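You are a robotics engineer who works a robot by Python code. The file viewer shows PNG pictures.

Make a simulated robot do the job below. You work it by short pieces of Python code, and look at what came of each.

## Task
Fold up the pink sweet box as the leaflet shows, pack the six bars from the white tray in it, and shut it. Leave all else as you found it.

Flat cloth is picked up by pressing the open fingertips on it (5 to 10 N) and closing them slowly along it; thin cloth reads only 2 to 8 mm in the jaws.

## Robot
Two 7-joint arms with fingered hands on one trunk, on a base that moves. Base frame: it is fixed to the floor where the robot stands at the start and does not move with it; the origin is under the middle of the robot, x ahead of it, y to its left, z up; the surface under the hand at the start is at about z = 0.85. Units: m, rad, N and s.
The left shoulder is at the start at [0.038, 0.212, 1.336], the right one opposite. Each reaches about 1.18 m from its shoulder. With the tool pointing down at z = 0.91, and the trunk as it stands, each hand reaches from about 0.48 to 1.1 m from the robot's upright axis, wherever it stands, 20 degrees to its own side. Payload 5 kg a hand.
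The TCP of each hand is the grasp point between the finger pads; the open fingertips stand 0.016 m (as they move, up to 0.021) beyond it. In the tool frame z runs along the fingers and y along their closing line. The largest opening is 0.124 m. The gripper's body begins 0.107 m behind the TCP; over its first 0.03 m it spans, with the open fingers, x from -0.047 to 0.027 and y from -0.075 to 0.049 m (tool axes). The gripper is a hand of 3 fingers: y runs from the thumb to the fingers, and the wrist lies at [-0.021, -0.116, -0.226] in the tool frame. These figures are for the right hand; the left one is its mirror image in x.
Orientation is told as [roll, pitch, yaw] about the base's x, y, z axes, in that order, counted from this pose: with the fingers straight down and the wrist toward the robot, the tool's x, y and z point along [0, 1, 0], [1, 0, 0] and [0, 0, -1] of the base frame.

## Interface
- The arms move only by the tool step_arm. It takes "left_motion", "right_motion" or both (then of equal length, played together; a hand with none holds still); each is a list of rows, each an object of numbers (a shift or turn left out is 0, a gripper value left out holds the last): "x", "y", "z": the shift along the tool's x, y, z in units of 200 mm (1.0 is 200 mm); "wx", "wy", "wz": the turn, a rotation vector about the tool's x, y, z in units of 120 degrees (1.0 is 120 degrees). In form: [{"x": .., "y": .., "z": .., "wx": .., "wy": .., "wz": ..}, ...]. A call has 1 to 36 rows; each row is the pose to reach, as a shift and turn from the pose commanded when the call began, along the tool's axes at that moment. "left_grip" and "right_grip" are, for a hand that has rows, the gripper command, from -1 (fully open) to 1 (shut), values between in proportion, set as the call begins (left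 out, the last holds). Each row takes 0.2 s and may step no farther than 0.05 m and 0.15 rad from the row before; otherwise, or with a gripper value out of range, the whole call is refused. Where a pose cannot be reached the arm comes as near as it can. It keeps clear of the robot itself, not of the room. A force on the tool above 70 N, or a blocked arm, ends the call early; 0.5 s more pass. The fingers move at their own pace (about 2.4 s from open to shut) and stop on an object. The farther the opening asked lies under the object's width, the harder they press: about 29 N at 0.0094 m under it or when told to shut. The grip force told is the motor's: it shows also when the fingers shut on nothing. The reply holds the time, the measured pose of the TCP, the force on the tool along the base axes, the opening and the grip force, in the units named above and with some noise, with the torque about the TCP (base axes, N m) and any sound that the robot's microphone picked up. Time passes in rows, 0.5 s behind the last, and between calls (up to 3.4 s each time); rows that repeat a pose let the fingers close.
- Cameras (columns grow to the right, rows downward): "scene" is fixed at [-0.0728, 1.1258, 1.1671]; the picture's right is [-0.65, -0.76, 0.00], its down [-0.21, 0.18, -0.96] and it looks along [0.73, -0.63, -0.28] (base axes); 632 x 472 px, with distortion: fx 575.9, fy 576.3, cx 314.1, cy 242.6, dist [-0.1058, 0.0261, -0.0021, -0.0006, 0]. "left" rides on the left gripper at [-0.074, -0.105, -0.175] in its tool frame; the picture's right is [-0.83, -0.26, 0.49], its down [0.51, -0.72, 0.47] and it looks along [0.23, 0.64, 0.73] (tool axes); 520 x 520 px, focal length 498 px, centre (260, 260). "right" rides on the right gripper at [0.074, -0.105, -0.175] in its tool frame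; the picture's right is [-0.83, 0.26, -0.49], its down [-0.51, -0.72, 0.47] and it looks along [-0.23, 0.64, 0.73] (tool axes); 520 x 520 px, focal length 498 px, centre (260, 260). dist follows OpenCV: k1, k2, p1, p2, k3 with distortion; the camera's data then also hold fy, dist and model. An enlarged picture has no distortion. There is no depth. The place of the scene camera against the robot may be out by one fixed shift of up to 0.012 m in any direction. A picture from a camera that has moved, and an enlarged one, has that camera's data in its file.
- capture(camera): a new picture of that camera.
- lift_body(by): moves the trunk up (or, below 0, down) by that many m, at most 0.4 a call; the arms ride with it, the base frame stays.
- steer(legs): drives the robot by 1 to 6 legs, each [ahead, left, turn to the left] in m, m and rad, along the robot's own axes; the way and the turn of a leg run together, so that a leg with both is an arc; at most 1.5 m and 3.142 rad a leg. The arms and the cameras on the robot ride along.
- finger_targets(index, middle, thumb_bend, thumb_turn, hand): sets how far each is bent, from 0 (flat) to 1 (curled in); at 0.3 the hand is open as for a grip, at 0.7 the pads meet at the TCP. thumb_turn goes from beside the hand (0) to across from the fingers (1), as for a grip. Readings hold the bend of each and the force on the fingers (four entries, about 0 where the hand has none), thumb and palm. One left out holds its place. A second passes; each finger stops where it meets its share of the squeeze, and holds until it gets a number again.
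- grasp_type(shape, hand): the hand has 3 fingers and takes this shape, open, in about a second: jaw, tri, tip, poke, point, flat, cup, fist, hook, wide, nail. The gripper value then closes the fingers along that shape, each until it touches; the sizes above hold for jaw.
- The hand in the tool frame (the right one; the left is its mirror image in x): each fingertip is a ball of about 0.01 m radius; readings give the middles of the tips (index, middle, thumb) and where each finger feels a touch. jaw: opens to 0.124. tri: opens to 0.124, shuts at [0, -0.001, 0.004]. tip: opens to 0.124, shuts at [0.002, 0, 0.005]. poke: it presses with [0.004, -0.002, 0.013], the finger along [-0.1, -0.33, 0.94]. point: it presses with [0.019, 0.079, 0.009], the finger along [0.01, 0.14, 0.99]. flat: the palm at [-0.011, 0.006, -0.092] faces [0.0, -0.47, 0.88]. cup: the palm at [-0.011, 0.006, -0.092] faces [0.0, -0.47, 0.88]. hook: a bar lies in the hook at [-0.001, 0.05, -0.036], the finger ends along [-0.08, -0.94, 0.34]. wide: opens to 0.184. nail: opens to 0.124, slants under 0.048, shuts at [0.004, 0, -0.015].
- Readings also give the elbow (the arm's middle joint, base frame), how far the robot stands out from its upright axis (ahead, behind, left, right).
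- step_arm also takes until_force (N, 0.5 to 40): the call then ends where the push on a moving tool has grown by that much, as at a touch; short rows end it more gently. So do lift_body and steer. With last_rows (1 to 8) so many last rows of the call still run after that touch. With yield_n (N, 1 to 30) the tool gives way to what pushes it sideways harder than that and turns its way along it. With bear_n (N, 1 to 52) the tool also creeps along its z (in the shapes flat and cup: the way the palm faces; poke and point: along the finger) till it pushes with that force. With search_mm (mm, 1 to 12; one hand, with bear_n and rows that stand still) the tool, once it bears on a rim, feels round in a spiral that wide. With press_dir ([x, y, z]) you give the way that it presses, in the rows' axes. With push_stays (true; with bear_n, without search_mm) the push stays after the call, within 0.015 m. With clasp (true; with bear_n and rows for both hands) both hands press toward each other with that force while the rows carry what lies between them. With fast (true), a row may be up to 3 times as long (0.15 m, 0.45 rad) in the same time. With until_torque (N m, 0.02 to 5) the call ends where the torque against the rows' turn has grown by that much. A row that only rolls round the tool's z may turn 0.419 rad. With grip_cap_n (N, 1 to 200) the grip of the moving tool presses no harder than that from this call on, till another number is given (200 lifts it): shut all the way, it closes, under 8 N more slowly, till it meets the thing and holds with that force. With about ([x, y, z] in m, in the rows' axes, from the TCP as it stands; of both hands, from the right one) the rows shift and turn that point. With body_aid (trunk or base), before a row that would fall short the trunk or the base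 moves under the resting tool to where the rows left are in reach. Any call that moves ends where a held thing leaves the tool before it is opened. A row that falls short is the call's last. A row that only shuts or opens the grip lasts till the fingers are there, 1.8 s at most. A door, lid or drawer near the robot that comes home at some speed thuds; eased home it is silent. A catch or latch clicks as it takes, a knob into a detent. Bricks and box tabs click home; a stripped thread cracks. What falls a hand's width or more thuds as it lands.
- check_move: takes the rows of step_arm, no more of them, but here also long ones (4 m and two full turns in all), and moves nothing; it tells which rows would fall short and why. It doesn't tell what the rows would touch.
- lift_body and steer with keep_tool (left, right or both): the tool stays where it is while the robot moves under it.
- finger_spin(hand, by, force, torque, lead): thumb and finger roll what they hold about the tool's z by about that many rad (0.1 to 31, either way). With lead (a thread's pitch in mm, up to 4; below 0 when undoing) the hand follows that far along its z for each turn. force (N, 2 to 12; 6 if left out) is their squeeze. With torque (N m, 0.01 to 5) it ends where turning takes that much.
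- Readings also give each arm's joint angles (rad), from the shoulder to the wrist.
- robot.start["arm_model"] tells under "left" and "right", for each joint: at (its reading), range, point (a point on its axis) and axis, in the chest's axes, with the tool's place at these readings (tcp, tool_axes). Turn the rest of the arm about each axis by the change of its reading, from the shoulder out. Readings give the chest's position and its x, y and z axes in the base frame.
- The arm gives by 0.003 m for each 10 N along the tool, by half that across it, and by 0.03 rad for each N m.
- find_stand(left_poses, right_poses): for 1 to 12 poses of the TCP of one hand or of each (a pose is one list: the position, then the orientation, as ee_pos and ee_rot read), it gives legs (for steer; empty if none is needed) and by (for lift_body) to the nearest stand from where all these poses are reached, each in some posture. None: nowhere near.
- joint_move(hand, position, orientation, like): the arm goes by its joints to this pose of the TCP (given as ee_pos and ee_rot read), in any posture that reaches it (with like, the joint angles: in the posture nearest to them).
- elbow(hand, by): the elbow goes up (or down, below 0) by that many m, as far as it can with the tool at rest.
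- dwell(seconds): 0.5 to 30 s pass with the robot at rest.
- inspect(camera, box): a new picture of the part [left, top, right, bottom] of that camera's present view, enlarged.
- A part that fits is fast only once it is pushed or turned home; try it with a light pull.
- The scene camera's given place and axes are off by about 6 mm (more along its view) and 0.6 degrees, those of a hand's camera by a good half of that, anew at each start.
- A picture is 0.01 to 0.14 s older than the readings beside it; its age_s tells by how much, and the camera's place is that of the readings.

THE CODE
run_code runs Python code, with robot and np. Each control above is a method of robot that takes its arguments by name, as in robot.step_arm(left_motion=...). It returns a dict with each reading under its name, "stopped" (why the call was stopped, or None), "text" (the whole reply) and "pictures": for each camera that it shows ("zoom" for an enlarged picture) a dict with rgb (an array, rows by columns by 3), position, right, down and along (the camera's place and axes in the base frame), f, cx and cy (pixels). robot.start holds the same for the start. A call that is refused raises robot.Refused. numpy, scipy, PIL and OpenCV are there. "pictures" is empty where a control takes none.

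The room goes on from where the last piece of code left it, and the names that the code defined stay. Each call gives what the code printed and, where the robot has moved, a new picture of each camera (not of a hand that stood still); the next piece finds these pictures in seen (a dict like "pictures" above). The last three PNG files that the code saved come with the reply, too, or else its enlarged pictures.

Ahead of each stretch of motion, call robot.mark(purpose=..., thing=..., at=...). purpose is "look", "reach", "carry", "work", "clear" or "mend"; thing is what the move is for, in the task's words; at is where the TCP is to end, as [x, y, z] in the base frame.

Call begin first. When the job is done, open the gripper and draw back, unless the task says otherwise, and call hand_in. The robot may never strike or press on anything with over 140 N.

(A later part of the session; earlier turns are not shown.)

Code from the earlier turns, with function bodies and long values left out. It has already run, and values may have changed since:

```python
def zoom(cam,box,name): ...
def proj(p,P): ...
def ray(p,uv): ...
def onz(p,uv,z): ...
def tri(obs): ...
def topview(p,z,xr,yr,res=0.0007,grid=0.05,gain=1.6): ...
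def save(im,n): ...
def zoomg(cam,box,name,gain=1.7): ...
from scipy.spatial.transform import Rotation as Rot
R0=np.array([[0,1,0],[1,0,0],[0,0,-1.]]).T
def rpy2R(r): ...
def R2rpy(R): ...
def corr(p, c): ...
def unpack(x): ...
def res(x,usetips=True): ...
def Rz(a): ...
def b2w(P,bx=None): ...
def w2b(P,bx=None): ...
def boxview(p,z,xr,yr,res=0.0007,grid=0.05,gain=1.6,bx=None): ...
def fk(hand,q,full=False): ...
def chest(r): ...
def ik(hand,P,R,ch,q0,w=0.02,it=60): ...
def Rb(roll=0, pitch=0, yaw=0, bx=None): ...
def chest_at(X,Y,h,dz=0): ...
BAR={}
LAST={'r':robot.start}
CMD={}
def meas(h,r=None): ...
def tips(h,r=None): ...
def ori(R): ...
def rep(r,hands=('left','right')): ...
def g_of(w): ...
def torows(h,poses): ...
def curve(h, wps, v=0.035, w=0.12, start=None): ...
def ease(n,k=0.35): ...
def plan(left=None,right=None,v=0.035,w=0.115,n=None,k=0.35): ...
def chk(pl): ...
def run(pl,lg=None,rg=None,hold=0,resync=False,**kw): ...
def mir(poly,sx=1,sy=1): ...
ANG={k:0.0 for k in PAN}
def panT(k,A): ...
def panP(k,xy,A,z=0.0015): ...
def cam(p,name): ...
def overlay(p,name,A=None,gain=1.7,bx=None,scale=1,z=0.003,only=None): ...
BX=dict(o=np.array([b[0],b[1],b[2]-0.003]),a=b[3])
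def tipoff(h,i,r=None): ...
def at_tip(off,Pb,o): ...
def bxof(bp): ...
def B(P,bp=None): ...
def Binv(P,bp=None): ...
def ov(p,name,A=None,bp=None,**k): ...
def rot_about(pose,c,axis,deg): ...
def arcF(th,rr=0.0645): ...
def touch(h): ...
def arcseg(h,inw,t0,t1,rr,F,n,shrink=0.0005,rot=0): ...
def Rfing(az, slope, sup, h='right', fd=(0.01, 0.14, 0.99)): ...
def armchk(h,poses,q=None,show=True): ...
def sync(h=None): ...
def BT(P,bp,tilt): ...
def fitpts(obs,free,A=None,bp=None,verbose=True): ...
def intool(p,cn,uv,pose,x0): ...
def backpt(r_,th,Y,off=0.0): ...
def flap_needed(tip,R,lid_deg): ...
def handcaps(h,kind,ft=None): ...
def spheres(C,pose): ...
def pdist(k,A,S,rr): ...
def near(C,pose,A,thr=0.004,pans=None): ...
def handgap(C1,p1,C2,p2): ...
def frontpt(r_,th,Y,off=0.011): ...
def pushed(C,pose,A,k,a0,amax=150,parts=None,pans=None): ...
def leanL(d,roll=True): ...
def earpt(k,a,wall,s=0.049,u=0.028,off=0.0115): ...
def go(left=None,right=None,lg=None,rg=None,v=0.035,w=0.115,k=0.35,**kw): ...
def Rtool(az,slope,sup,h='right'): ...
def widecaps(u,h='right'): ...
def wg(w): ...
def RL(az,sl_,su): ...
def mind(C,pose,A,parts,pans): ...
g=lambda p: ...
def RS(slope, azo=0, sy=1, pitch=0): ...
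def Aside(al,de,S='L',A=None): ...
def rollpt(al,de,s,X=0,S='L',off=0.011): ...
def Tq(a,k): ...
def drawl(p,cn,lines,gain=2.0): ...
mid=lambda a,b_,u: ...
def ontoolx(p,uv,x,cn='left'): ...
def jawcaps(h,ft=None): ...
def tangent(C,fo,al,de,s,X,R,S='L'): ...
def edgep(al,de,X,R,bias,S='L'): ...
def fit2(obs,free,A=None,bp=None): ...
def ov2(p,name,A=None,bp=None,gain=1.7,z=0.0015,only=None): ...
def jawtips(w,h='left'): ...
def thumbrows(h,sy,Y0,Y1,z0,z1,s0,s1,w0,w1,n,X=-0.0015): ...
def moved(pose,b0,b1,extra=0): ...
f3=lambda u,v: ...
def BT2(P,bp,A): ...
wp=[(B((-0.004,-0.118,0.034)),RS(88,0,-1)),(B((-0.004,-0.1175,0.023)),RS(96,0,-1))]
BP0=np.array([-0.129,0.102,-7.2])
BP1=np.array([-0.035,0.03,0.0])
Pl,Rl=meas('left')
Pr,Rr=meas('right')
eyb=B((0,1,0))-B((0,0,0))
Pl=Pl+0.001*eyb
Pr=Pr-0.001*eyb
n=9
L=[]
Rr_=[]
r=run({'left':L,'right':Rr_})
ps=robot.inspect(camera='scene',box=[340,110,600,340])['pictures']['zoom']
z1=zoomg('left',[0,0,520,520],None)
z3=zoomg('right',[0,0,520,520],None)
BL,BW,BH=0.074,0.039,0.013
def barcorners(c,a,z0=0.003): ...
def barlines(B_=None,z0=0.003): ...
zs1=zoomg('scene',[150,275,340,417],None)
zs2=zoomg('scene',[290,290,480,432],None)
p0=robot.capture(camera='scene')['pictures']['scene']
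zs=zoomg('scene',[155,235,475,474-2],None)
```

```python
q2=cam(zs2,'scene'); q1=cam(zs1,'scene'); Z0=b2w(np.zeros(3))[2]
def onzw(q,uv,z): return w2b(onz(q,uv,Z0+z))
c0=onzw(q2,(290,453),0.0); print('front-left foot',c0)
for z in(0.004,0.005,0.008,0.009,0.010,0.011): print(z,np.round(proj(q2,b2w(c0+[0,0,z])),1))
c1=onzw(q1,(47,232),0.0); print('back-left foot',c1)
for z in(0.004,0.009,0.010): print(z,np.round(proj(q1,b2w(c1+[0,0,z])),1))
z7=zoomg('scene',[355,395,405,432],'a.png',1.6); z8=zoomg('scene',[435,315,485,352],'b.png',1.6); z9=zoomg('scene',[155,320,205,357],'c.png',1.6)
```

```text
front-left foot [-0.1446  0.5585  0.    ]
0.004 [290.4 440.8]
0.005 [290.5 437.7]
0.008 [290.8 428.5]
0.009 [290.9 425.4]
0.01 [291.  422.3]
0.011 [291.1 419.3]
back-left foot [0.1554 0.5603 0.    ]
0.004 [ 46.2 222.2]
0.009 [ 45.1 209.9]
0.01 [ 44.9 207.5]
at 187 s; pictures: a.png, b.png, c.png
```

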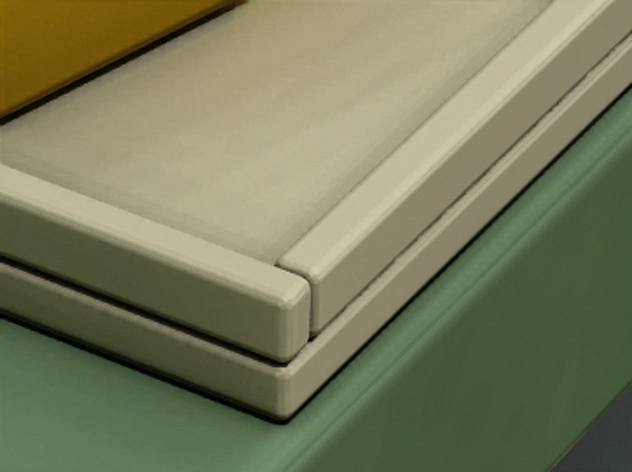

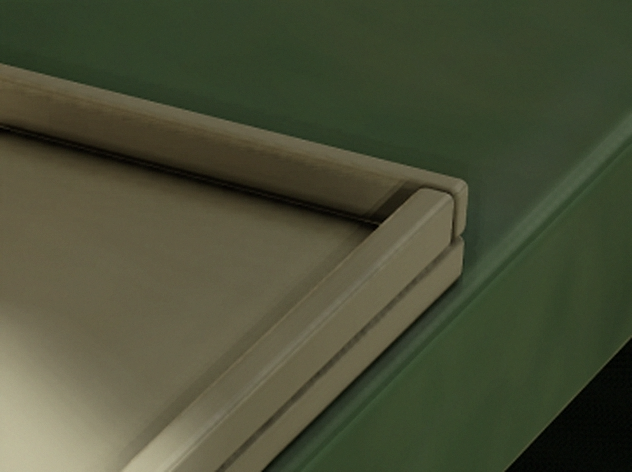

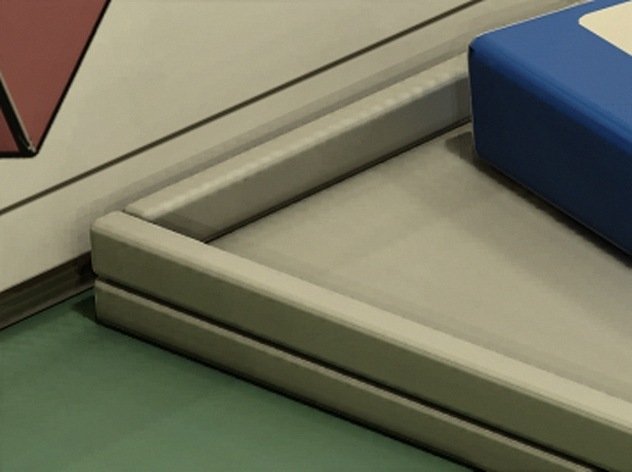

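```python
qs=cam(p0,'scene'); BAR0=dict(BAR)
for k,(c,a) in BAR0.items():
    BAR[k]=(onzw(qs,proj(qs,b2w([c[0],c[1],0.016])),0.018)[:2],float(a),0.005); print(k,np.round(BAR[k][0],4))
obs=[(ps,'scene','sideL',(-0.0707,0.116),0.0,(346,364)),(ps,'scene','sideL',(0.0707,0.116),0.0,(182,330)),(z1,'left','sideL',(-0.0707,0.116),0.0,(413,313)),(z1,'left','sideL',(-0.0707,0.179),0.0,(378,259)),(z3,'right','sideR',(-0.0707,-0.116),0.0,(113,313)),(z3,'right','sideR',(-0.0707,-0.179),0.0,(155,257)),(ps,'scene','dustL',(0.2414,0.158),0.0015,(121,135))]
A2,b2=fit2(obs,['x','y','a','lid'],ANG); BP=b2.copy(); ya=BP[2]; ANG['lid']=A2['lid']
ft=jawtips(0.03); fo=ft[:2].mean(0); CJ=jawcaps('left',ft)
def flappt(S,phi,l,u=0.218,off=0.012,A=None):
    sy=1 if S=='L' else -1
    return panP('dust'+S,(u,sy*(0.104+l)),dict(A or ANG,**{'dust'+S:phi}),z=0.0015-off)[0]
sync('left'); Pl,Rl=CMD['left']; Pl=w2b(Pl); print(Binv(Pl))
wp=[(Pl+[0,0,0.012],Rl),(Pl+[0.002,0.003,0.06],RS(90,0)),at_tip(fo,B((0.045,0.17,0.125)),RS(70,10)),at_tip(fo,B((0.105,0.186,0.145)),RS(56,20)),
    at_tip(fo,B(flappt('L',0,0.045,off=0.028)),RS(52,22)),at_tip(fo,B(flappt('L',35,0.036,off=0.018)),RS(50,18)),at_tip(fo,B(flappt('L',80,0.036,off=0.014)),RS(48,8)),at_tip(fo,B(flappt('L',118,0.038,off=0.014)),RS(46,0))]
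pl=plan(left=wp,v=0.03,w=0.11,k=0.3); print(len(pl['left']))
ph=0
for i,p in enumerate(pl['left']):
    pp=(w2b(p[0]),p[1]); tp=Binv(w2b(p[0]+p[1]@fo))
    if tp[0]>0.1 or ph>0: ph=pushed(CJ,pp,ANG,'dustL',ph,amax=140)
    print(i,np.round(tp,3),ph,near(CJ,pp,dict(ANG,dustL=ph),0.008),handgap(CJ,pp,jawcaps('right'),(w2b(CMD['right'][0]),CMD['right'][1])))
armchk('left',wp)
```

```text
coconut [0.1042 0.5104]
almond [0.1105 0.4121]
pistachio [0.0249 0.4134]
peanut [-0.0467  0.3758]
sesame [-0.0966  0.5143]
cashew [-0.0088  0.501 ]
fit {'x': -32.5, 'y': 27.4, 'a': 0.6, 'lid': -10.6} res mm [ 0.7 -0.1 -2.6 -0.2  1.1  0.4  0.6  1.6 -0.8  1.7 -0.4  1.  -0.2 -2.2]
[-0.002   0.1114  0.0299]
14
0 [0.001 0.087 0.045] 0 [] (0.081, 'middle-middle')
1 [0.003 0.088 0.075] 0 [] (0.088, 'middle-middle')
2 [0.006 0.095 0.093] 0 [] (0.1, 'middle-middle')
3 [0.017 0.121 0.106] 0 [] (0.131, 'middle-palm')
4 [0.031 0.153 0.117] 0 [] (0.171, 'middle-palm')
5 [0.049 0.172 0.127] 0 [] (0.199, 'middle-palm')
6 [0.074 0.18  0.137] 0 [] (0.217, 'index-palm')
7 [0.1   0.186 0.144] 0 [] (0.233, 'index-palm')
8 [0.122 0.165 0.141] 10 ['index-dustL 1'] (0.221, 'index-palm')
9 [0.119 0.147 0.141] 22 ['index-dustL 0'] (0.203, 'index-palm')
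10 [0.088 0.141 0.15 ] 58 ['index-dustL 0'] (0.188, 'index-palm')
11 [0.073 0.129 0.155] 76 ['index-dustL 1', 'middle-dustL 3'] (0.173, 'index-palm')
12 [0.066 0.114 0.157] 99 ['index-dustL 6', 'middle-dustL 0'] (0.159, 'index-palm')
13 [0.063 0.099 0.158] 125 ['middle-dustL 0'] (0.144, 'index-palm')
left [-0.036  0.139  0.042] err 0.000 0.000 marg 0.68 [ 1.2   0.58 -1.04  1.6   1.37 -1.33 -0.76] elbow [-0.33  0.53  0.24] wrist [-0.01  0.22  0.28]
left [-0.034  0.142  0.09 ] err 0.000 0.000 marg 0.78 [ 1.25  0.66 -1.05  1.63  1.55 -1.23 -0.78] elbow [-0.34  0.56  0.27] wrist [-0.01  0.26  0.32]
left [0.003 0.222 0.121] err 0.000 0.000 marg 0.88 [ 1.02  0.75 -0.7   1.58  1.77 -1.13 -0.98] elbow [-0.41  0.6   0.23] wrist [-0.01  0.41  0.29]
left [0.059 0.235 0.135] err 0.000 0.000 marg 0.92 [ 0.87  0.6  -0.4   1.48  1.76 -1.09 -1.06] elbow [-0.42  0.55  0.17] wrist [0.   0.45 0.26]
left [0.082 0.197 0.127] err 0.000 0.000 marg 0.87 [ 0.85  0.47 -0.32  1.43  1.68 -1.08 -1.08] elbow [-0.41  0.5   0.14] wrist [0.01 0.42 0.23]
left [0.051 0.192 0.136] err 0.000 0.000 marg 0.85 [ 0.81  0.46 -0.27  1.48  1.71 -1.15 -1.1 ] elbow [-0.43  0.49  0.13] wrist [-0.    0.42  0.23]
left [0.029 0.173 0.143] err 0.000 0.000 marg 0.72 [ 0.85  0.44 -0.29  1.43  1.81 -1.29 -1.19] elbow [-0.41  0.48  0.13] wrist [0.01 0.41 0.23]
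left [0.026 0.148 0.145] err 0.000 0.000 marg 0.62 [ 0.91  0.4  -0.34  1.33  1.89 -1.39 -1.28] elbow [-0.38  0.47  0.14] wrist [0.04 0.39 0.23]
at 187 s; pictures: none, as the robot has not moved
```

```python
robot.mark(purpose='work',thing='left dust flap of the lid',at=list(b2w(wp[-1][0])))
wp[3]=at_tip(fo,B((0.11,0.19,0.145)),RS(56,20))
pl=plan(left=wp,v=0.026,w=0.11,k=0.5); pl['left']=[CMD['left']]+pl['left']
r=run(pl,lg=0.03)
print(Binv(tips('left')),touch('left'),r['right_force'])
ps=robot.inspect(camera='scene',box=[340,80,600,310])['pictures']['zoom']; save(ov2(ps,'scene',dict(ANG,dustL=120)),'a.png')
z1=zoomg('left',[0,0,520,520],None); z3=zoomg('right',[0,0,520,520],None)
save(ov2(z1,'left',dict(ANG,dustL=120)),'b.png'); save(ov2(z3,'right',dict(ANG,dustL=120)),'c.png')
```

```text
t 191.5 stopped: None | []
  left P [0.0232 0.1487 0.1445] rpy [-44.3  -0.2 -89.4] F [ 0.8  2.  -0.2] open 0.0293 gf 0.1 ff [1.8, 0.0, 0.1, 0.0, 0.1, 0.0] elbow [-0.39  0.43  0.13]
   ["left joints allow a turn about the tool's z of: [1.92, -3.84]"]
[[0.0484 0.1006 0.1577]
 [0.0721 0.0996 0.1572]
 [0.0571 0.1368 0.1229]] [[-0.0224, 0.0475, -0.0369], None, None] [-0.7, -1.1, 0.4]
at 191 s; pictures: scene, left, a.png, b.png, c.png
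```

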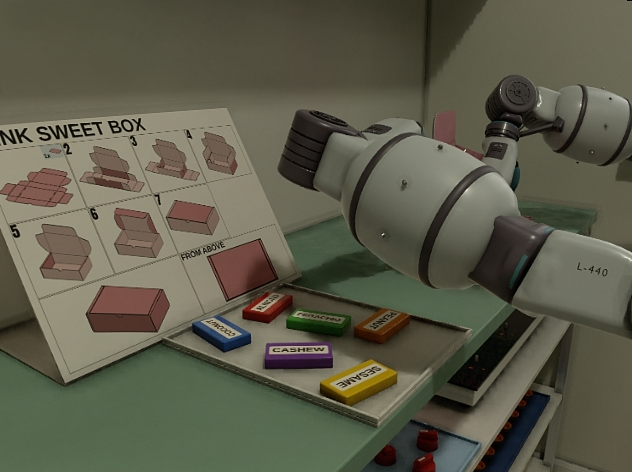

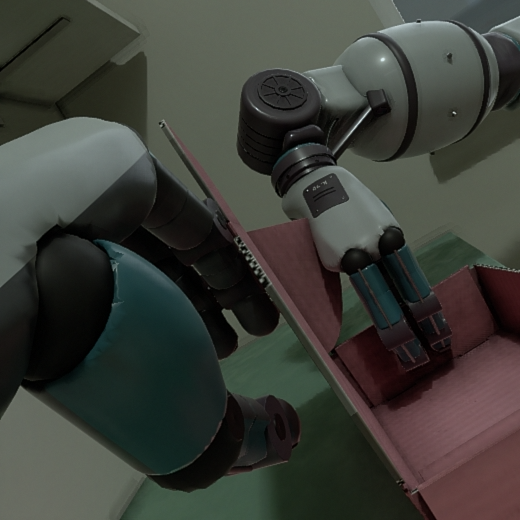

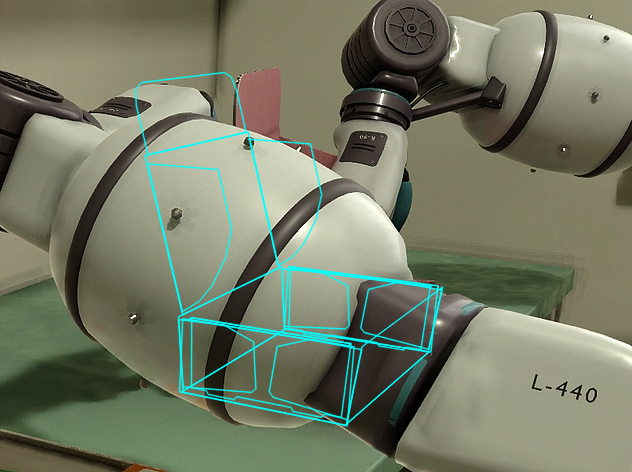

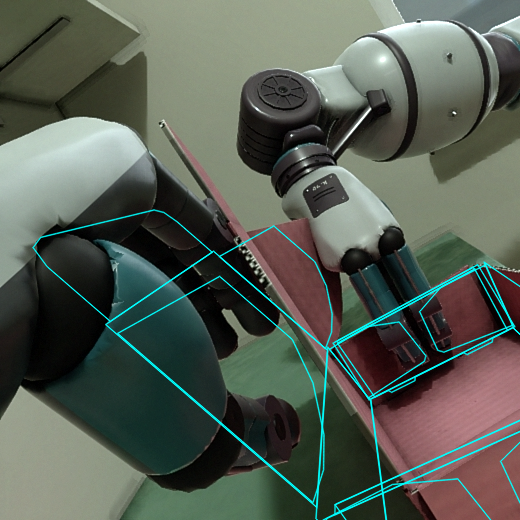

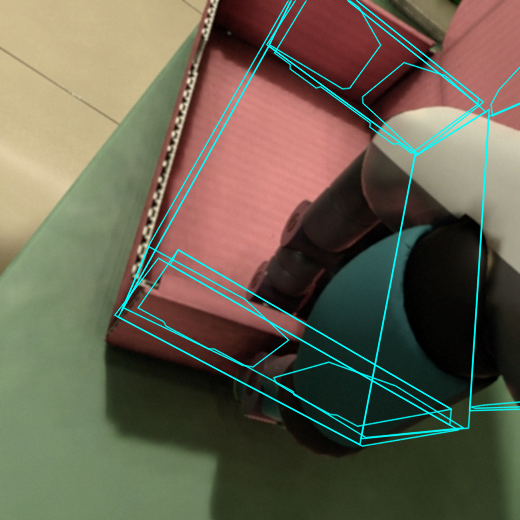

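```python
z1=zoomg('left',[140,100,520,480],'a.png',1.9); z2=zoomg('left',[300,300,520,520],'b.png',1.9); z3=zoomg('right',[80,0,520,440],'c.png',1.7)
```

```text
at 191 s; pictures: a.png, b.png, c.png
```

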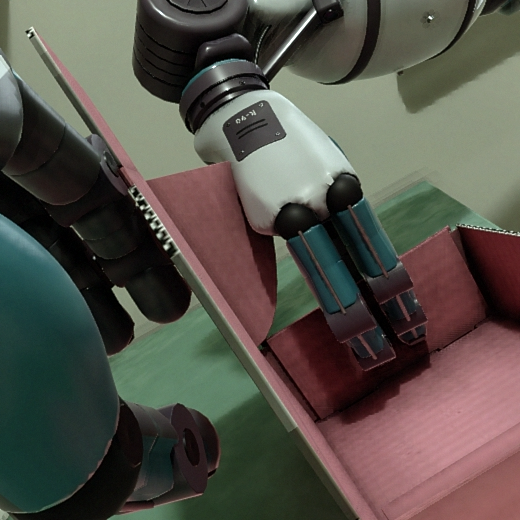

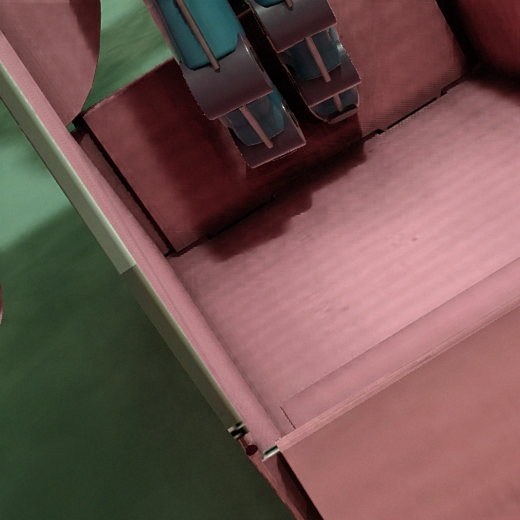

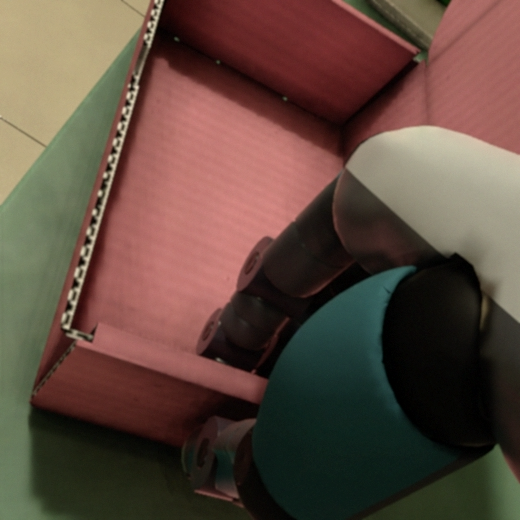

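```python
obs=[(z3,'right','sideR',(-0.0707,-0.116),0.0,(31,403)),(z3,'right','sideR',(-0.0707,-0.179),0.0,(77,341)),(z3,'right','front',(-0.1325,-0.1128),0.0015,(65,327)),(z3,'right','base',(0.066,0.1075),0.003,(340,127)),(z3,'right','base',(-0.0366,0.108),0.003,(197,50)),(z3,'right','sideL',(0.0707,0.179),0.003,(418,52)),
(z2,'left','sideL',(0.0707,0.179),0.0,(277,450)),(z2,'left','base',(0.066,-0.1075),0.003,(173,254)),(z2,'left','base',(-0.0366,-0.108),0.003,(413,113)),(z2,'left','innerR',(0.066,-0.186),0.0,(85,120)),
(z1,'left','dustR',(0.26,-0.104),0.003,(150,180)),(z1,'left','dustR',(0.192,-0.158),0.003,(275,240)),(z1,'left','dustR',(0.17,-0.148),0.003,(276,297)),(z1,'left','tuck',(0.326,0.082),0.0015,(30,32)),(z1,'left','dustL',(0.2414,0.158),0.0015,(172,250)),(z1,'left','dustL',(0.192,0.158),0.0015,(291,428)),(z1,'left','dustL',(0.26,0.104),0.0015,(136,193))]
A2,b2=fit2(obs,['x','y','a','front','back','lid','dustL','dustR','tuck'],dict(ANG,lid=10,dustL=15),BP+[0,0,8])
save(ov2(z1,'left',A2,b2,only=['base','back','lid','tuck','dustL','dustR','innerR']),'a.png'); save(ov2(z3,'right',A2,b2,only=['base','front','back','lid','sideR','innerL']),'b.png')
print(Binv(tips('left'),b2),Binv(tips('right'),b2),touch('right'),LAST['r']['right_finger forces'])
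```

```text
fit {'x': -54.7, 'y': 28.9, 'a': 12.9, 'front': 81.4, 'back': 73.9, 'lid': 20.7, 'dustL': -0.1, 'dustR': 78.0, 'tuck': -10.2} res mm [  2.    0.9   3.2   1.3   0.2  -1.2  -0.3   3.    0.7   2.5  -1.4   3.3   4.7   3.1   1.4   1.7   0.8  -1.4   1.4  -0.2  -0.2   1.4  -0.3  -0.8   0.8 -12.4
   0.1   0.1   4.6   6.5   0.1   8.8   4.8   1. ]
[[0.0902 0.0814 0.1577]
 [0.1131 0.0753 0.1572]
 [0.1065 0.1149 0.1229]] [[-0.0136 -0.1024  0.0288]
 [ 0.0105 -0.102   0.0279]
 [-0.008  -0.1268  0.0326]] [[0.0067, 0.0097, 0.0045], [-0.0177, 0.0138, 0.0038], [-0.0006, 0.0, 0.0013]] [6.7, 9.7, 0.1, 0.0, 17.3, 0.5]
at 191 s; pictures: a.png, b.png
```

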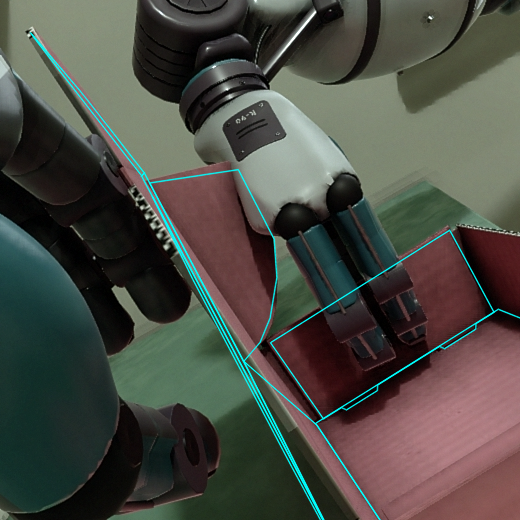

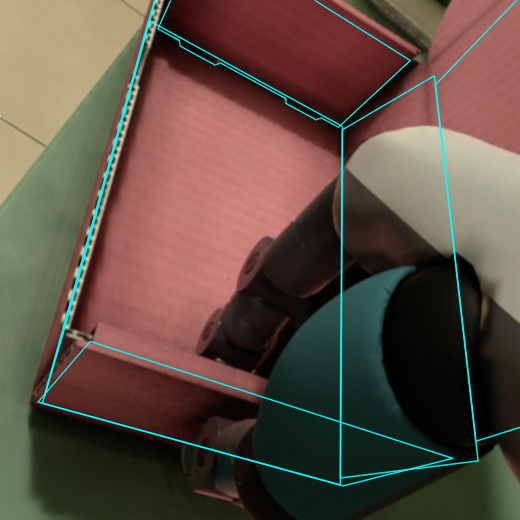

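```python
obsb=[o for o in obs if o[2] not in('tuck','dustL')]+[(z2,'left','back',(0.1325,0.1128),0.0015,(250,447)),(z2,'left','back',(0.1325,-0.1128),0.003,(76,131))]
A2,b2=fit2(obsb,['x','y','a','front','back','lid','dustR'],dict(ANG,lid=10,dustL=0),BP+[0,0,8])
Pm,Rm=meas('left'); tcw=w2b(Pm+Rm@np.array(touch('left')[0])); R_,t_=panT('lid',A2); print('touch in lid frame',(Binv(tcw,b2)-t_)@R_)
BP=b2.copy(); ya=BP[2]; A_=dict(A2,dustL=0); ANG.update(front=84,dustR=70)
ft=np.array(LAST['r']['left_fingertips']); CJ=jawcaps('left',ft); fi=ft[0]
def touchflap(phi,l,R,u=0.212,A=A_):
    off=0.04
    for _ in range(6):
        p=at_tip(fi,B(flappt('L',phi,l,u,off,A)),R); off-=mind(CJ,p,dict(A,dustL=phi),['index','middle','thumb'],['dustL'])
    return at_tip(fi,B(flappt('L',phi,l,u,off,A)),R)
wp=[touchflap(-3,0.015,RS(44,10)),touchflap(-2,0.043,RS(42,28)),touchflap(30,0.043,RS(40,22)),touchflap(60,0.042,RS(38,12)),touchflap(92,0.04,RS(36,2)),touchflap(122,0.04,RS(34,-4))]
for p,ph in zip(wp,(0,0,30,60,92,122)): print(np.round(Binv(w2b(b2w(p[0])+p[1]@fi)),3),near(CJ,p,dict(A_,dustL=ph),0.012))
armchk('left',wp)
```

```text
fit {'x': -55.1, 'y': 28.8, 'a': 13.0, 'front': 81.8, 'back': 79.4, 'lid': 12.9, 'dustR': 72.1} res mm [  1.6   0.8   2.9   1.2   0.2  -1.2  -0.7   2.7   0.2   2.3  -1.8   3.    5.2   2.8   1.8   1.5   1.1  -1.6   1.8  -0.4   0.   -0.8  -0.9  -5.9   1.5 -18.
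   0.1   6.6  -6.9   1.5]
touch in lid frame [ 0.2727  0.096  -0.0034]
[0.09  0.118 0.144] ['index-lid 8', 'index-dustL 1', 'thumb-dustL 2']
[0.093 0.146 0.144] ['index-dustL 2']
[0.066 0.147 0.143] ['index-dustL -0']
[0.047 0.135 0.142] ['index-dustL 0']
[0.037 0.116 0.142] ['index-dustL 2', 'middle-lid 7', 'middle-dustL -0']
[0.029 0.105 0.141] ['middle-lid 9', 'middle-dustL -0']
left [0.006 0.186 0.13 ] err 0.000 0.000 marg 0.80 [ 0.62  0.39 -0.12  1.65  1.67 -1.1  -1.09] elbow [-0.49  0.47  0.08] wrist [-0.07  0.42  0.2 ]
left [-0.004  0.212  0.13 ] err 0.000 0.000 marg 0.66 [ 0.45  0.41 -0.08  1.85  1.47 -0.79 -0.91] elbow [-0.56  0.48  0.06] wrist [-0.15  0.41  0.19]
left [-0.028  0.207  0.128] err 0.000 0.000 marg 0.67 [ 0.43  0.4  -0.05  1.84  1.61 -0.88 -1.03] elbow [-0.57  0.48  0.05] wrist [-0.15  0.42  0.18]
left [-0.04   0.19   0.126] err 0.000 0.000 marg 0.76 [ 0.48  0.37 -0.04  1.76  1.74 -1.06 -1.16] elbow [-0.55  0.46  0.05] wrist [-0.13  0.43  0.17]
left [-0.041  0.169  0.125] err 0.000 0.000 marg 0.74 [ 0.56  0.34 -0.08  1.64  1.84 -1.21 -1.24] elbow [-0.52  0.45  0.06] wrist [-0.09  0.42  0.16]
left [-0.044  0.156  0.124] err 0.000 0.000 marg 0.70 [ 0.6   0.33 -0.1   1.56  1.91 -1.3  -1.3 ] elbow [-0.5   0.44  0.07] wrist [-0.06  0.41  0.15]
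at 191 s; pictures: none, as the robot has not moved
```

```python
robot.mark(purpose='mend',thing='left dust flap of the lid',at=list(b2w(wp[-1][0])))
pll=plan(left=wp[:4],v=0.017,w=0.09,k=0.3)['left']; n=len(pll); print(n)
Pr,Rr=CMD['right']; pr=plan(right=[(w2b(Pr)+[0,0,-0.009],Rr)],n=2)['right']
r=run({'left':pll,'right':pr+[pr[-1]]*(n-2)})
print(Binv(tips('left')),touch('left'))
z1=zoomg('left',[100,100,520,520],None); save(ov2(z1,'left',dict(A_,dustL=60),only=['base','back','lid','tuck','dustL','dustR','innerR','sideL']),'a.png')
```

```text
12
t 194.4 stopped: None | []
  left P [-0.042   0.192   0.1272] rpy [-45.5 -28.8 -52.6] F [2.  2.8 0.7] open 0.0298 gf 0.1 ff [3.6, 0.0, 0.0, 0.0, 0.0, 0.1] elbow [-0.55  0.45  0.05]
  right P [-0.0359 -0.0888  0.0336] rpy [-4.9 -0.5 90.1] F [-1.6 -1.2 15.1] open 0.0132 gf 22.4 ff [8.0, 11.3, 0.0, 0.0, 20.2, 0.7] elbow [-0.4  -0.38  0.18]
   ["left joints allow a turn about the tool's z of: [2.443, -2.618]", "right joints allow a turn about the tool's z of: [3.491, -2.443]"]
[[0.0458 0.1374 0.1426]
 [0.0684 0.1405 0.1427]
 [0.0471 0.169  0.1037]] [[-0.0128, 0.0224, 0.0148], None, None]
at 194 s; pictures: scene, left, a.png
```

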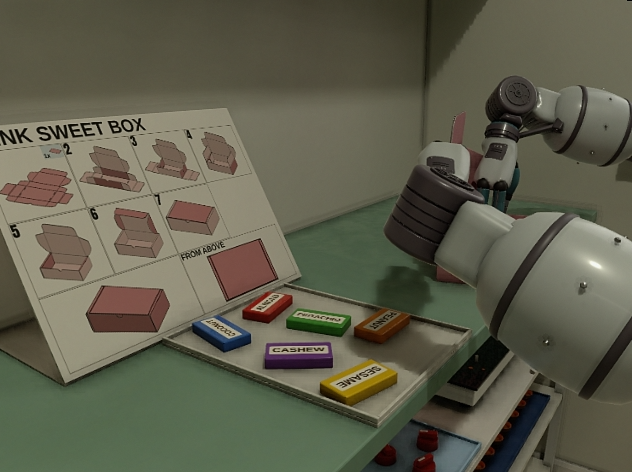

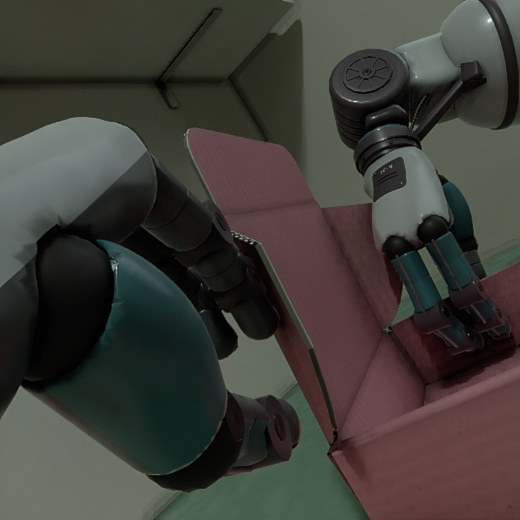

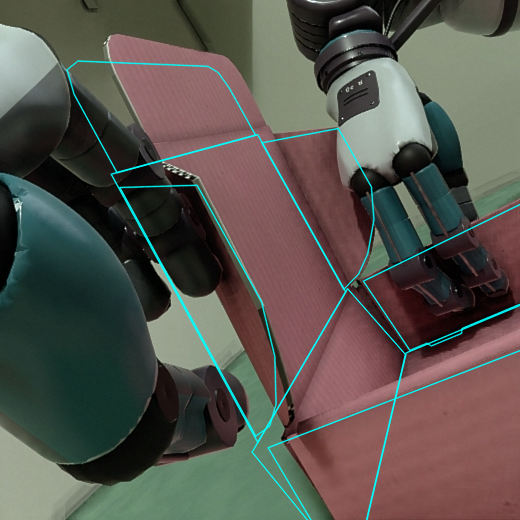

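```python
save(np.clip(z1['rgb']*1.9,0,255).astype(np.uint8),'a.png'); z3=zoomg('right',[80,0,520,440],'c.png',1.7)
```

```text
at 194 s; pictures: a.png, c.png
```

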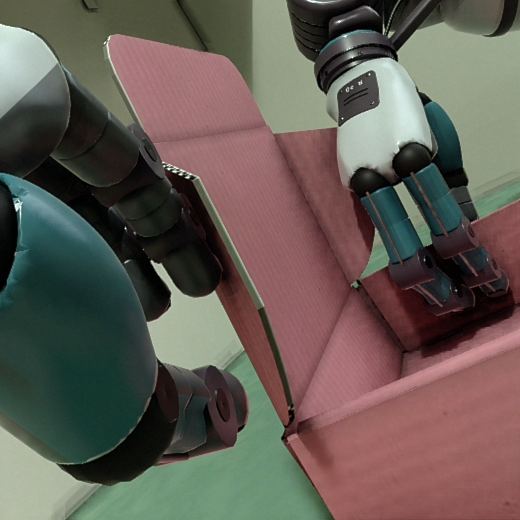

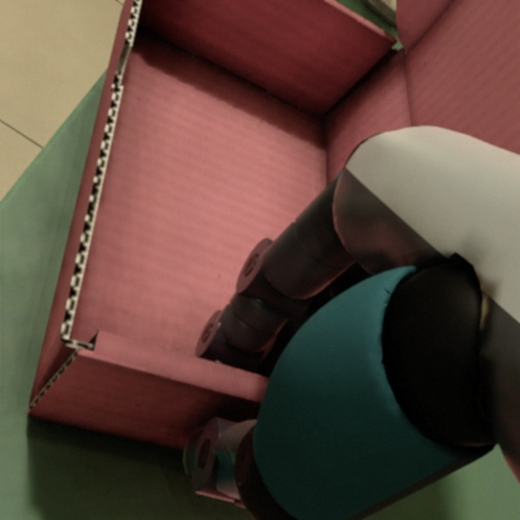

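```python
obs=[(z3,'right','sideR',(-0.0707,-0.116),0.0,(27,414)),(z3,'right','sideR',(-0.0707,-0.179),0.0,(78,350)),(z3,'right','front',(-0.1325,-0.1128),0.0015,(65,338)),(z3,'right','base',(0.066,0.1075),0.003,(324,114)),(z3,'right','sideL',(0.0707,0.179),0.003,(398,42)),
(z1,'left','sideL',(0.0707,0.179),0.0,(297,436)),(z1,'left','base',(0.066,-0.1075),0.003,(404,351)),(z1,'left','innerR',(0.066,-0.186),0.0,(360,280)),(z1,'left','back',(0.1325,0.1128),0.0015,(285,437)),
(z1,'left','dustR',(0.26,-0.104),0.003,(275,134)),(z1,'left','dustL',(0.2414,0.158),0.0015,(197,179)),(z1,'left','dustL',(0.192,0.158),0.0015,(261,307)),(z1,'left','tuck',(0.326,0.082),0.0015,(116,35)),(z1,'left','tuck',(0.321,-0.095),0.0015,(226,58))]
A2,b2=fit2(obs,['x','y','a','front','back','lid','dustL'],dict(A_,dustL=45),BP+[0,0,3])
Pm,Rm=meas('left'); tcw=w2b(Pm+Rm@np.array(touch('left')[0])); R_,t_=panT('dustL',A2); print('touch in flap frame',(Binv(tcw,b2)-t_)@R_)
save(ov2(z1,'left',A2,b2,only=['base','back','lid','tuck','dustL','dustR','innerR','sideL']),'a.png')
```

```text
fit {'x': -62.5, 'y': 25.5, 'a': 16.2, 'front': 84.0, 'back': 84.1, 'lid': 10.4, 'dustL': 34.7} res mm [-0.2  0.5  0.5  1.7  0.1 -0.7 -1.1  3.7 -0.4  0.4 -1.1  2.   3.8  2.2  3.3  0.8  0.7  0.7 -1.3 -0.5 -0.1  0.1  0.5  0.7 -2.2 -3.   4.5  1.3]
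touch in flap frame [ 0.2048  0.1301 -0.0014]
at 194 s; pictures: a.png
```

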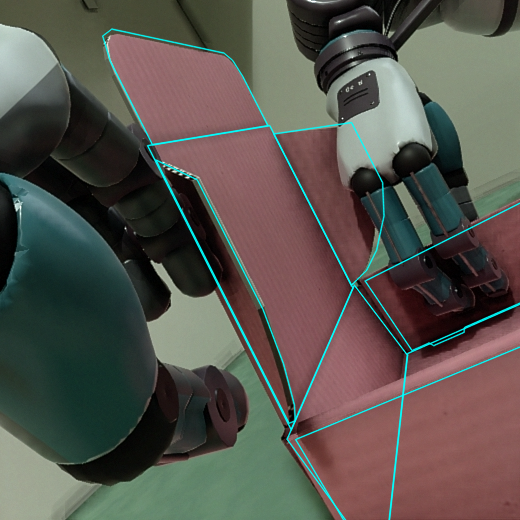

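```python
BP=b2.copy(); ya=BP[2]; A_=dict(A2)
wp=[touchflap(44,0.037,RS(38,10),A=A_),touchflap(70,0.04,RS(37,4),A=A_),touchflap(95,0.038,RS(36,-3),A=A_),touchflap(120,0.036,RS(34,-8),A=A_)]
for p,ph in zip(wp,(44,70,95,120)): print(np.round(Binv(w2b(b2w(p[0])+p[1]@fi)),3),near(CJ,p,dict(A_,dustL=ph),0.012))
r=run(plan(left=wp[:3],v=0.012,w=0.08,k=0.3))
print(Binv(tips('left')),touch('left'))
z1=zoomg('left',[100,100,520,520],None); save(ov2(z1,'left',dict(A_,dustL=95),only=['base','back','lid','tuck','dustL','dustR','innerR','sideL']),'a.png')
```

```text
[0.052 0.138 0.143] ['index-dustL -0']
[0.036 0.128 0.141] ['index-dustL -0', 'middle-dustL 8']
[0.03  0.117 0.141] ['index-dustL 5', 'middle-lid 6', 'middle-dustL 0']
[0.025 0.11  0.14 ] ['middle-lid 5', 'middle-tuck 10', 'middle-dustL 0']
t 195.8 stopped: None | []
  left P [-0.065   0.1676  0.1248] rpy [-52.2 -17.5 -68.3] F [1.3 2.9 0.2] open 0.0293 gf 0.0 ff [2.7, 0.3, 0.0, 0.0, 0.0, 0.0] elbow [-0.53  0.45  0.05]
   ["left joints allow a turn about the tool's z of: [2.269, -2.618]"]
[[0.0269 0.1191 0.1414]
 [0.0514 0.1177 0.141 ]
 [0.0381 0.1492 0.1008]] [[-0.0133, 0.0248, 0.0166], [0.0137, 0.048, 0.0021], None]
at 196 s; pictures: scene, left, a.png
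```

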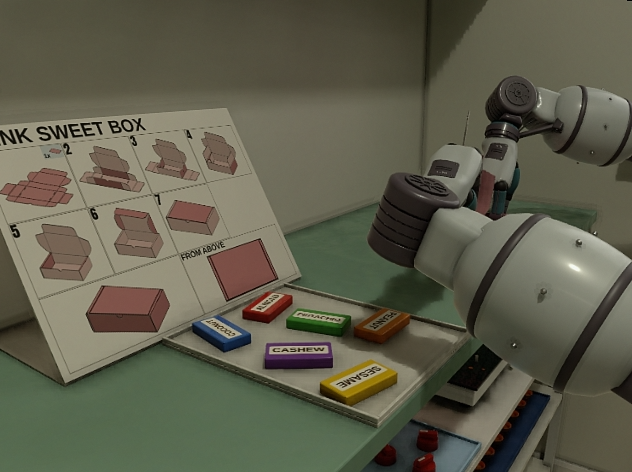

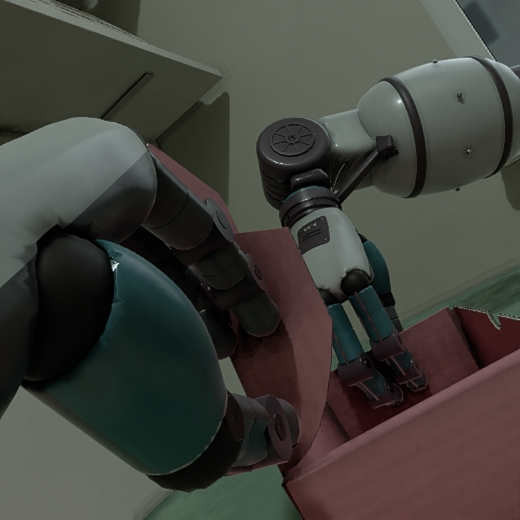

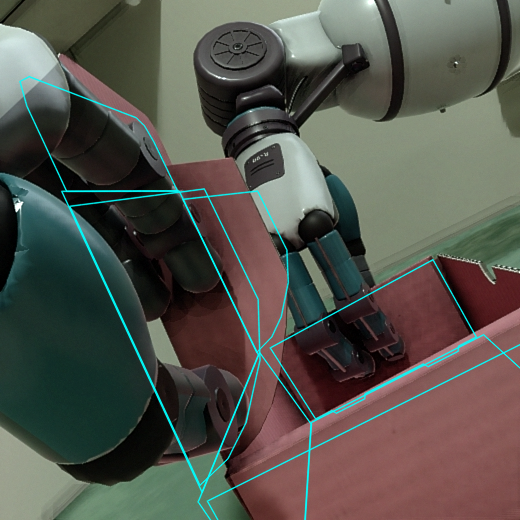

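```python
save(np.clip(z1['rgb']*1.9,0,255).astype(np.uint8),'a.png'); z3=zoomg('right',[80,0,520,440],'c.png',1.7)
```

```text
at 196 s; pictures: a.png, c.png
```

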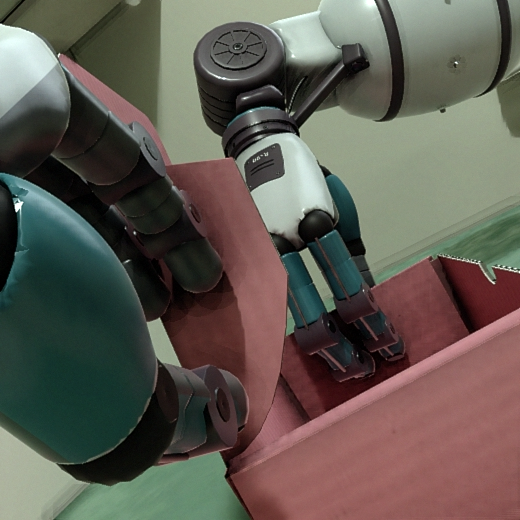

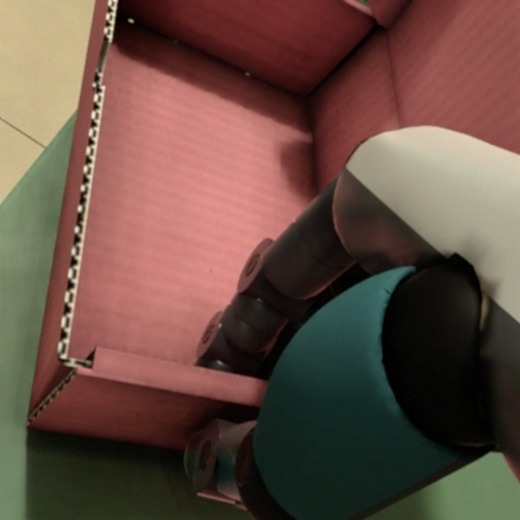

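```python
obs=[(z3,'right','sideR',(-0.0707,-0.116),0.0,(26,424)),(z3,'right','sideR',(-0.0707,-0.179),0.0,(76,371)),(z3,'right','front',(-0.1325,-0.1128),0.0015,(62,358)),(z3,'right','base',(0.066,0.1075),0.003,(309,96)),(z3,'right','base',(-0.0366,0.108),0.003,(154,31)),(z3,'right','base',(0.0366,0.108),0.003,(272,84)),
(z1,'left','sideL',(0.0707,0.179),0.0,(234,477)),(z1,'left','base',(-0.066,-0.1075),0.003,(473,333)),(z1,'left','innerR',(-0.066,-0.186),0.0,(429,258)),
(z1,'left','dustL',(0.2414,0.158),0.0,(233,159)),(z1,'left','dustL',(0.192,0.158),0.0,(286,272)),(z1,'left','dustL',(0.15,0.132),0.0,(276,395)),(z1,'left','tuck',(0.321,0.095),0.0,(60,57))]
A2,b2=fit2(obs,['x','y','a','roll','front','lid','dustL'],dict(A_,dustL=70,roll=1.0),BP+[0,0,3])
Pm,Rm=meas('left'); R_,t_=panT('dustL',A2)
def toboxR(W,bp,A):
    c=np.array([0,-0.116,0]); return (Binv(W,bp)-c)@Rot.from_euler('x',A.get('roll',0),degrees=True).as_matrix()+c
print('tips in flap frame',(toboxR(tips('left'),b2,A2)-t_)@R_)
save(ov2(z1,'left',A2,b2,only=['base','back','lid','tuck','dustL','dustR','innerR','sideL']),'a.png')
print(LAST['r']['right_force'],LAST['r']['right_finger forces'],LAST['r']['right_wrist_torque'])
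```

```text
fit {'x': -69.4, 'y': 23.3, 'a': 20.1, 'roll': 1.3, 'front': 84.0, 'lid': 11.8, 'dustL': 96.1} res mm [-0.1  1.6  0.4  1.9 -0.   0.  -0.7  2.6  0.9 -0.6 -2.4 -1.6 -0.6 -0.4  4.   1.8  1.2  0.4  0.9  0.6  0.2 -0.  -1.8  0.9 -5.8 -2. ]
tips in flap frame [[ 0.2068  0.128  -0.0169]
 [ 0.204   0.1044 -0.0113]
 [ 0.1644  0.1161 -0.0442]]
[-2.5, -3.6, 14.8] [6.4, 14.2, 0.0, 0.1, 22.2, 0.2] [0.18, -0.04, 0.31]
at 196 s; pictures: a.png
```

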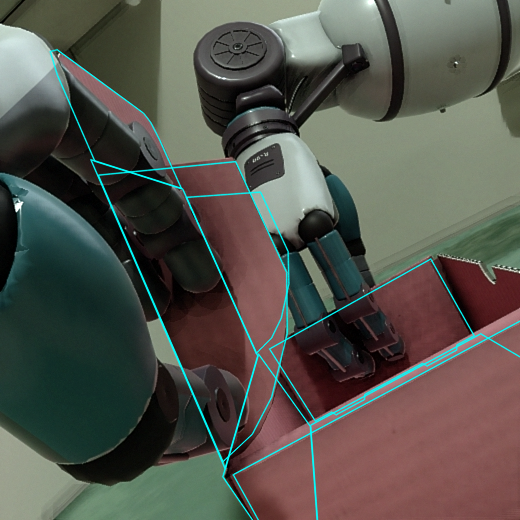

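```python
WG=0.053; ZG=0.0218
def Rg_(yaw,sl=88.5): return Rz(BX['a'])@Rz(np.radians(yaw+90))@Rot.from_euler('zx',[-90,-(90-sl)],degrees=True).as_matrix()@R0
YAW={'pistachio':BAR['pistachio'][1]-90,'coconut':BAR['coconut'][1]-270,'cashew':BAR['cashew'][1]-90,'peanut':BAR['peanut'][1]-90,'sesame':BAR['sesame'][1]-90,'almond':BAR['almond'][1]-90}
print(YAW)
def gpose(k,z=ZG,dx=0.0035*0,dy=0):
    R=Rg_(YAW[k]); P=np.array([*BAR[k][0],z]); return (w2b(b2w(P)+R@np.array([-0.002+dx,dy,0])),R)
Pl,Rl=CMD['left']; Pl=w2b(Pl)
pre=gpose('pistachio',0.065)
wp=[(Pl+[0.006,0.03,0.0],Rl),(Pl+[0.02,0.085,0.002],mid(Rl,pre[1],0.2)),(np.array([0.005,0.37,0.108]),mid(Rl,pre[1],0.85)),pre]
pll=plan(left=wp,v=0.033,w=0.115,k=0.5)['left']; n=len(pll); print(n)
Pr,Rr=CMD['right']; c=b2w([-0.036,-0.089,0.033]); q=rot_about((Pr+[0,0,0.009],Rr),c,[0,0,1.],-8)
pr=plan(right=[(w2b(Pr)+[0,0,0.009],Rr),(w2b(q[0]),q[1])],n=n-3,k=0.5)['right']
robot.mark(purpose='reach',thing='pistachio bar',at=list(b2w(gpose('pistachio')[0])))
r=run({'left':pll,'right':[CMD['right']]*3+pr},lg=WG)
print(touch('left'),r['right_wrist_torque'])
z1=zoomg('left',[0,0,520,520],None); save(drawl(z1,'left',barlines(),1.6),'a.png'); z3=zoomg('right',[80,0,520,440],'c.png',1.7); ps=zoomg('scene',[340,80,600,310],'b.png',1.6)
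```

```text
{'pistachio': -76.21789000955295, 'coconut': -103.49916175524777, 'cashew': -52.95524502899141, 'peanut': -0.05115927107796381, 'sesame': -14.122397117439078, 'almond': 13.214630905706045}
10
t 199.0 stopped: None | []
  left P [0.022  0.4131 0.066 ] rpy [ -1.6  -0.3 -76.1] F [-0.1 -0.1  0.2] open 0.0528 gf 0.1 ff [0.0, 0.1, 0.0, 0.2, 0.0, 0.0] elbow [-0.42  0.58  0.2 ]
  right P [-0.0381 -0.0892  0.0338] rpy [-5.2  0.8 81.7] F [-0.6  0.5  0. ] open 0.0137 gf 21.9 ff [11.3, 4.7, 0.0, 0.0, 15.7, 0.0] elbow [-0.41 -0.38  0.17]
   ["left joints allow a turn about the tool's z of: [2.094, -2.618]", "right joints allow a turn about the tool's z of: [3.316, -2.443]"]
None [0.04, 0.02, 0.03]
at 199 s; pictures: scene, right, left, a.png, c.png, b.png
```

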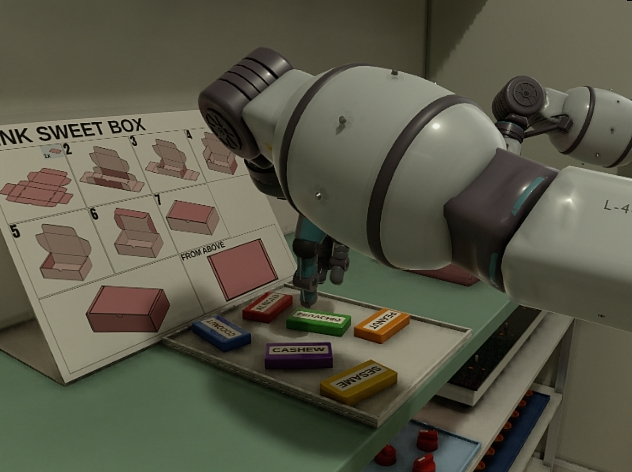

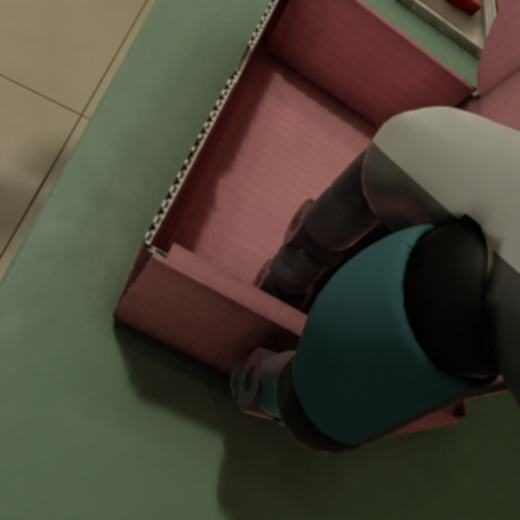

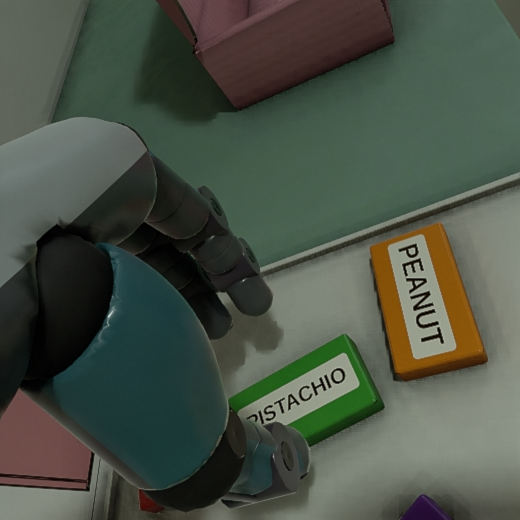

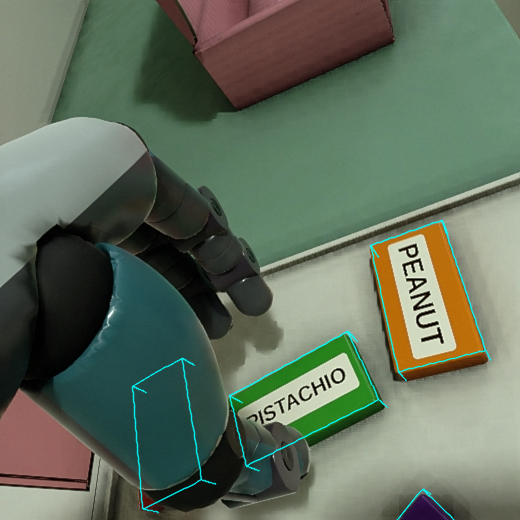

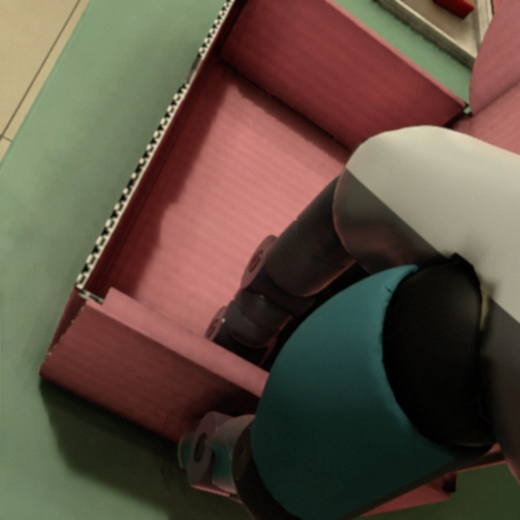

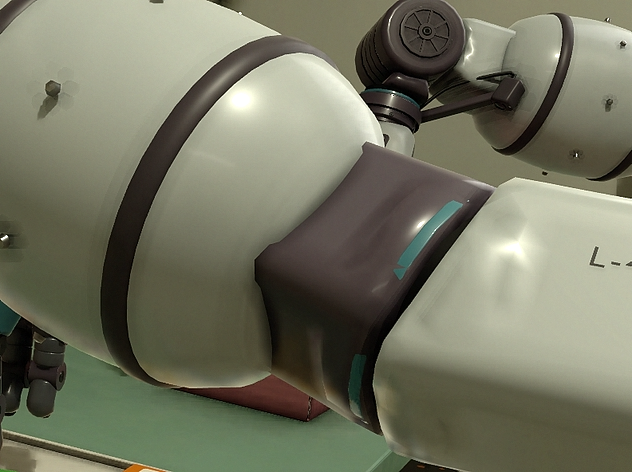

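```python
g=gpose('pistachio',ZG-0.0005)
pll=plan(left=[g],n=3,k=0.9)['left']
q=rot_about(CMD['right'],c,[0,0,1.],6.5); pr=plan(right=[(w2b(q[0]),q[1])],n=3,k=0.9)['right']
r=run({'left':pll,'right':pr}); print(touch('left'),tips('left'))
r=run({'left':[CMD['left']]},lg=0.0,grip_cap_n=10); print(touch('left'),tips('left'))
z1=zoomg('left',[130,200,430,500],'a.png',1.7); z3=zoomg('right',[80,0,520,440],'c.png',1.7)
```

```text
t 200.1 stopped: None | []
  left P [0.0218 0.4135 0.0226] rpy [ -1.5  -0.3 -76.1] F [-0.  -0.1  0.3] open 0.0528 gf 0.1 ff [0.0, 0.0, 0.0, 0.0, 0.3, 0.1] elbow [-0.42  0.57  0.19]
  right P [-0.037  -0.0889  0.034 ] rpy [-5.5  0.1 88.2] F [0.7 0.7 0.5] open 0.0134 gf 21.9 ff [11.4, 4.8, 0.0, 0.1, 16.4, 0.0] elbow [-0.41 -0.38  0.17]
   ["left joints allow a turn about the tool's z of: [2.094, -5.061]", "right joints allow a turn about the tool's z of: [3.316, -2.443]"]
None [[0.0214 0.3764 0.0185]
 [0.0451 0.3818 0.0182]
 [0.0134 0.4503 0.0178]]
t 201.6 stopped: None | []
  left P [0.0217 0.4137 0.0222] rpy [ -1.5  -0.3 -76.3] F [-0.1 -0.2  0.1] open 0.0353 gf 10.3 ff [6.4, 3.8, 0.0, 0.1, 10.9, 0.1] elbow [-0.42  0.57  0.19]
   ["left joints allow a turn about the tool's z of: [2.094, -5.061]"]
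[[-0.0095, 0.0191, 0.0047], [0.0153, 0.0179, 0.0038], [-0.0005, -0.0216, 0.0056]] [[0.019  0.3864 0.0174]
 [0.0437 0.3918 0.0181]
 [0.0141 0.4426 0.0184]]
at 202 s; pictures: scene, right, left, a.png, c.png
```

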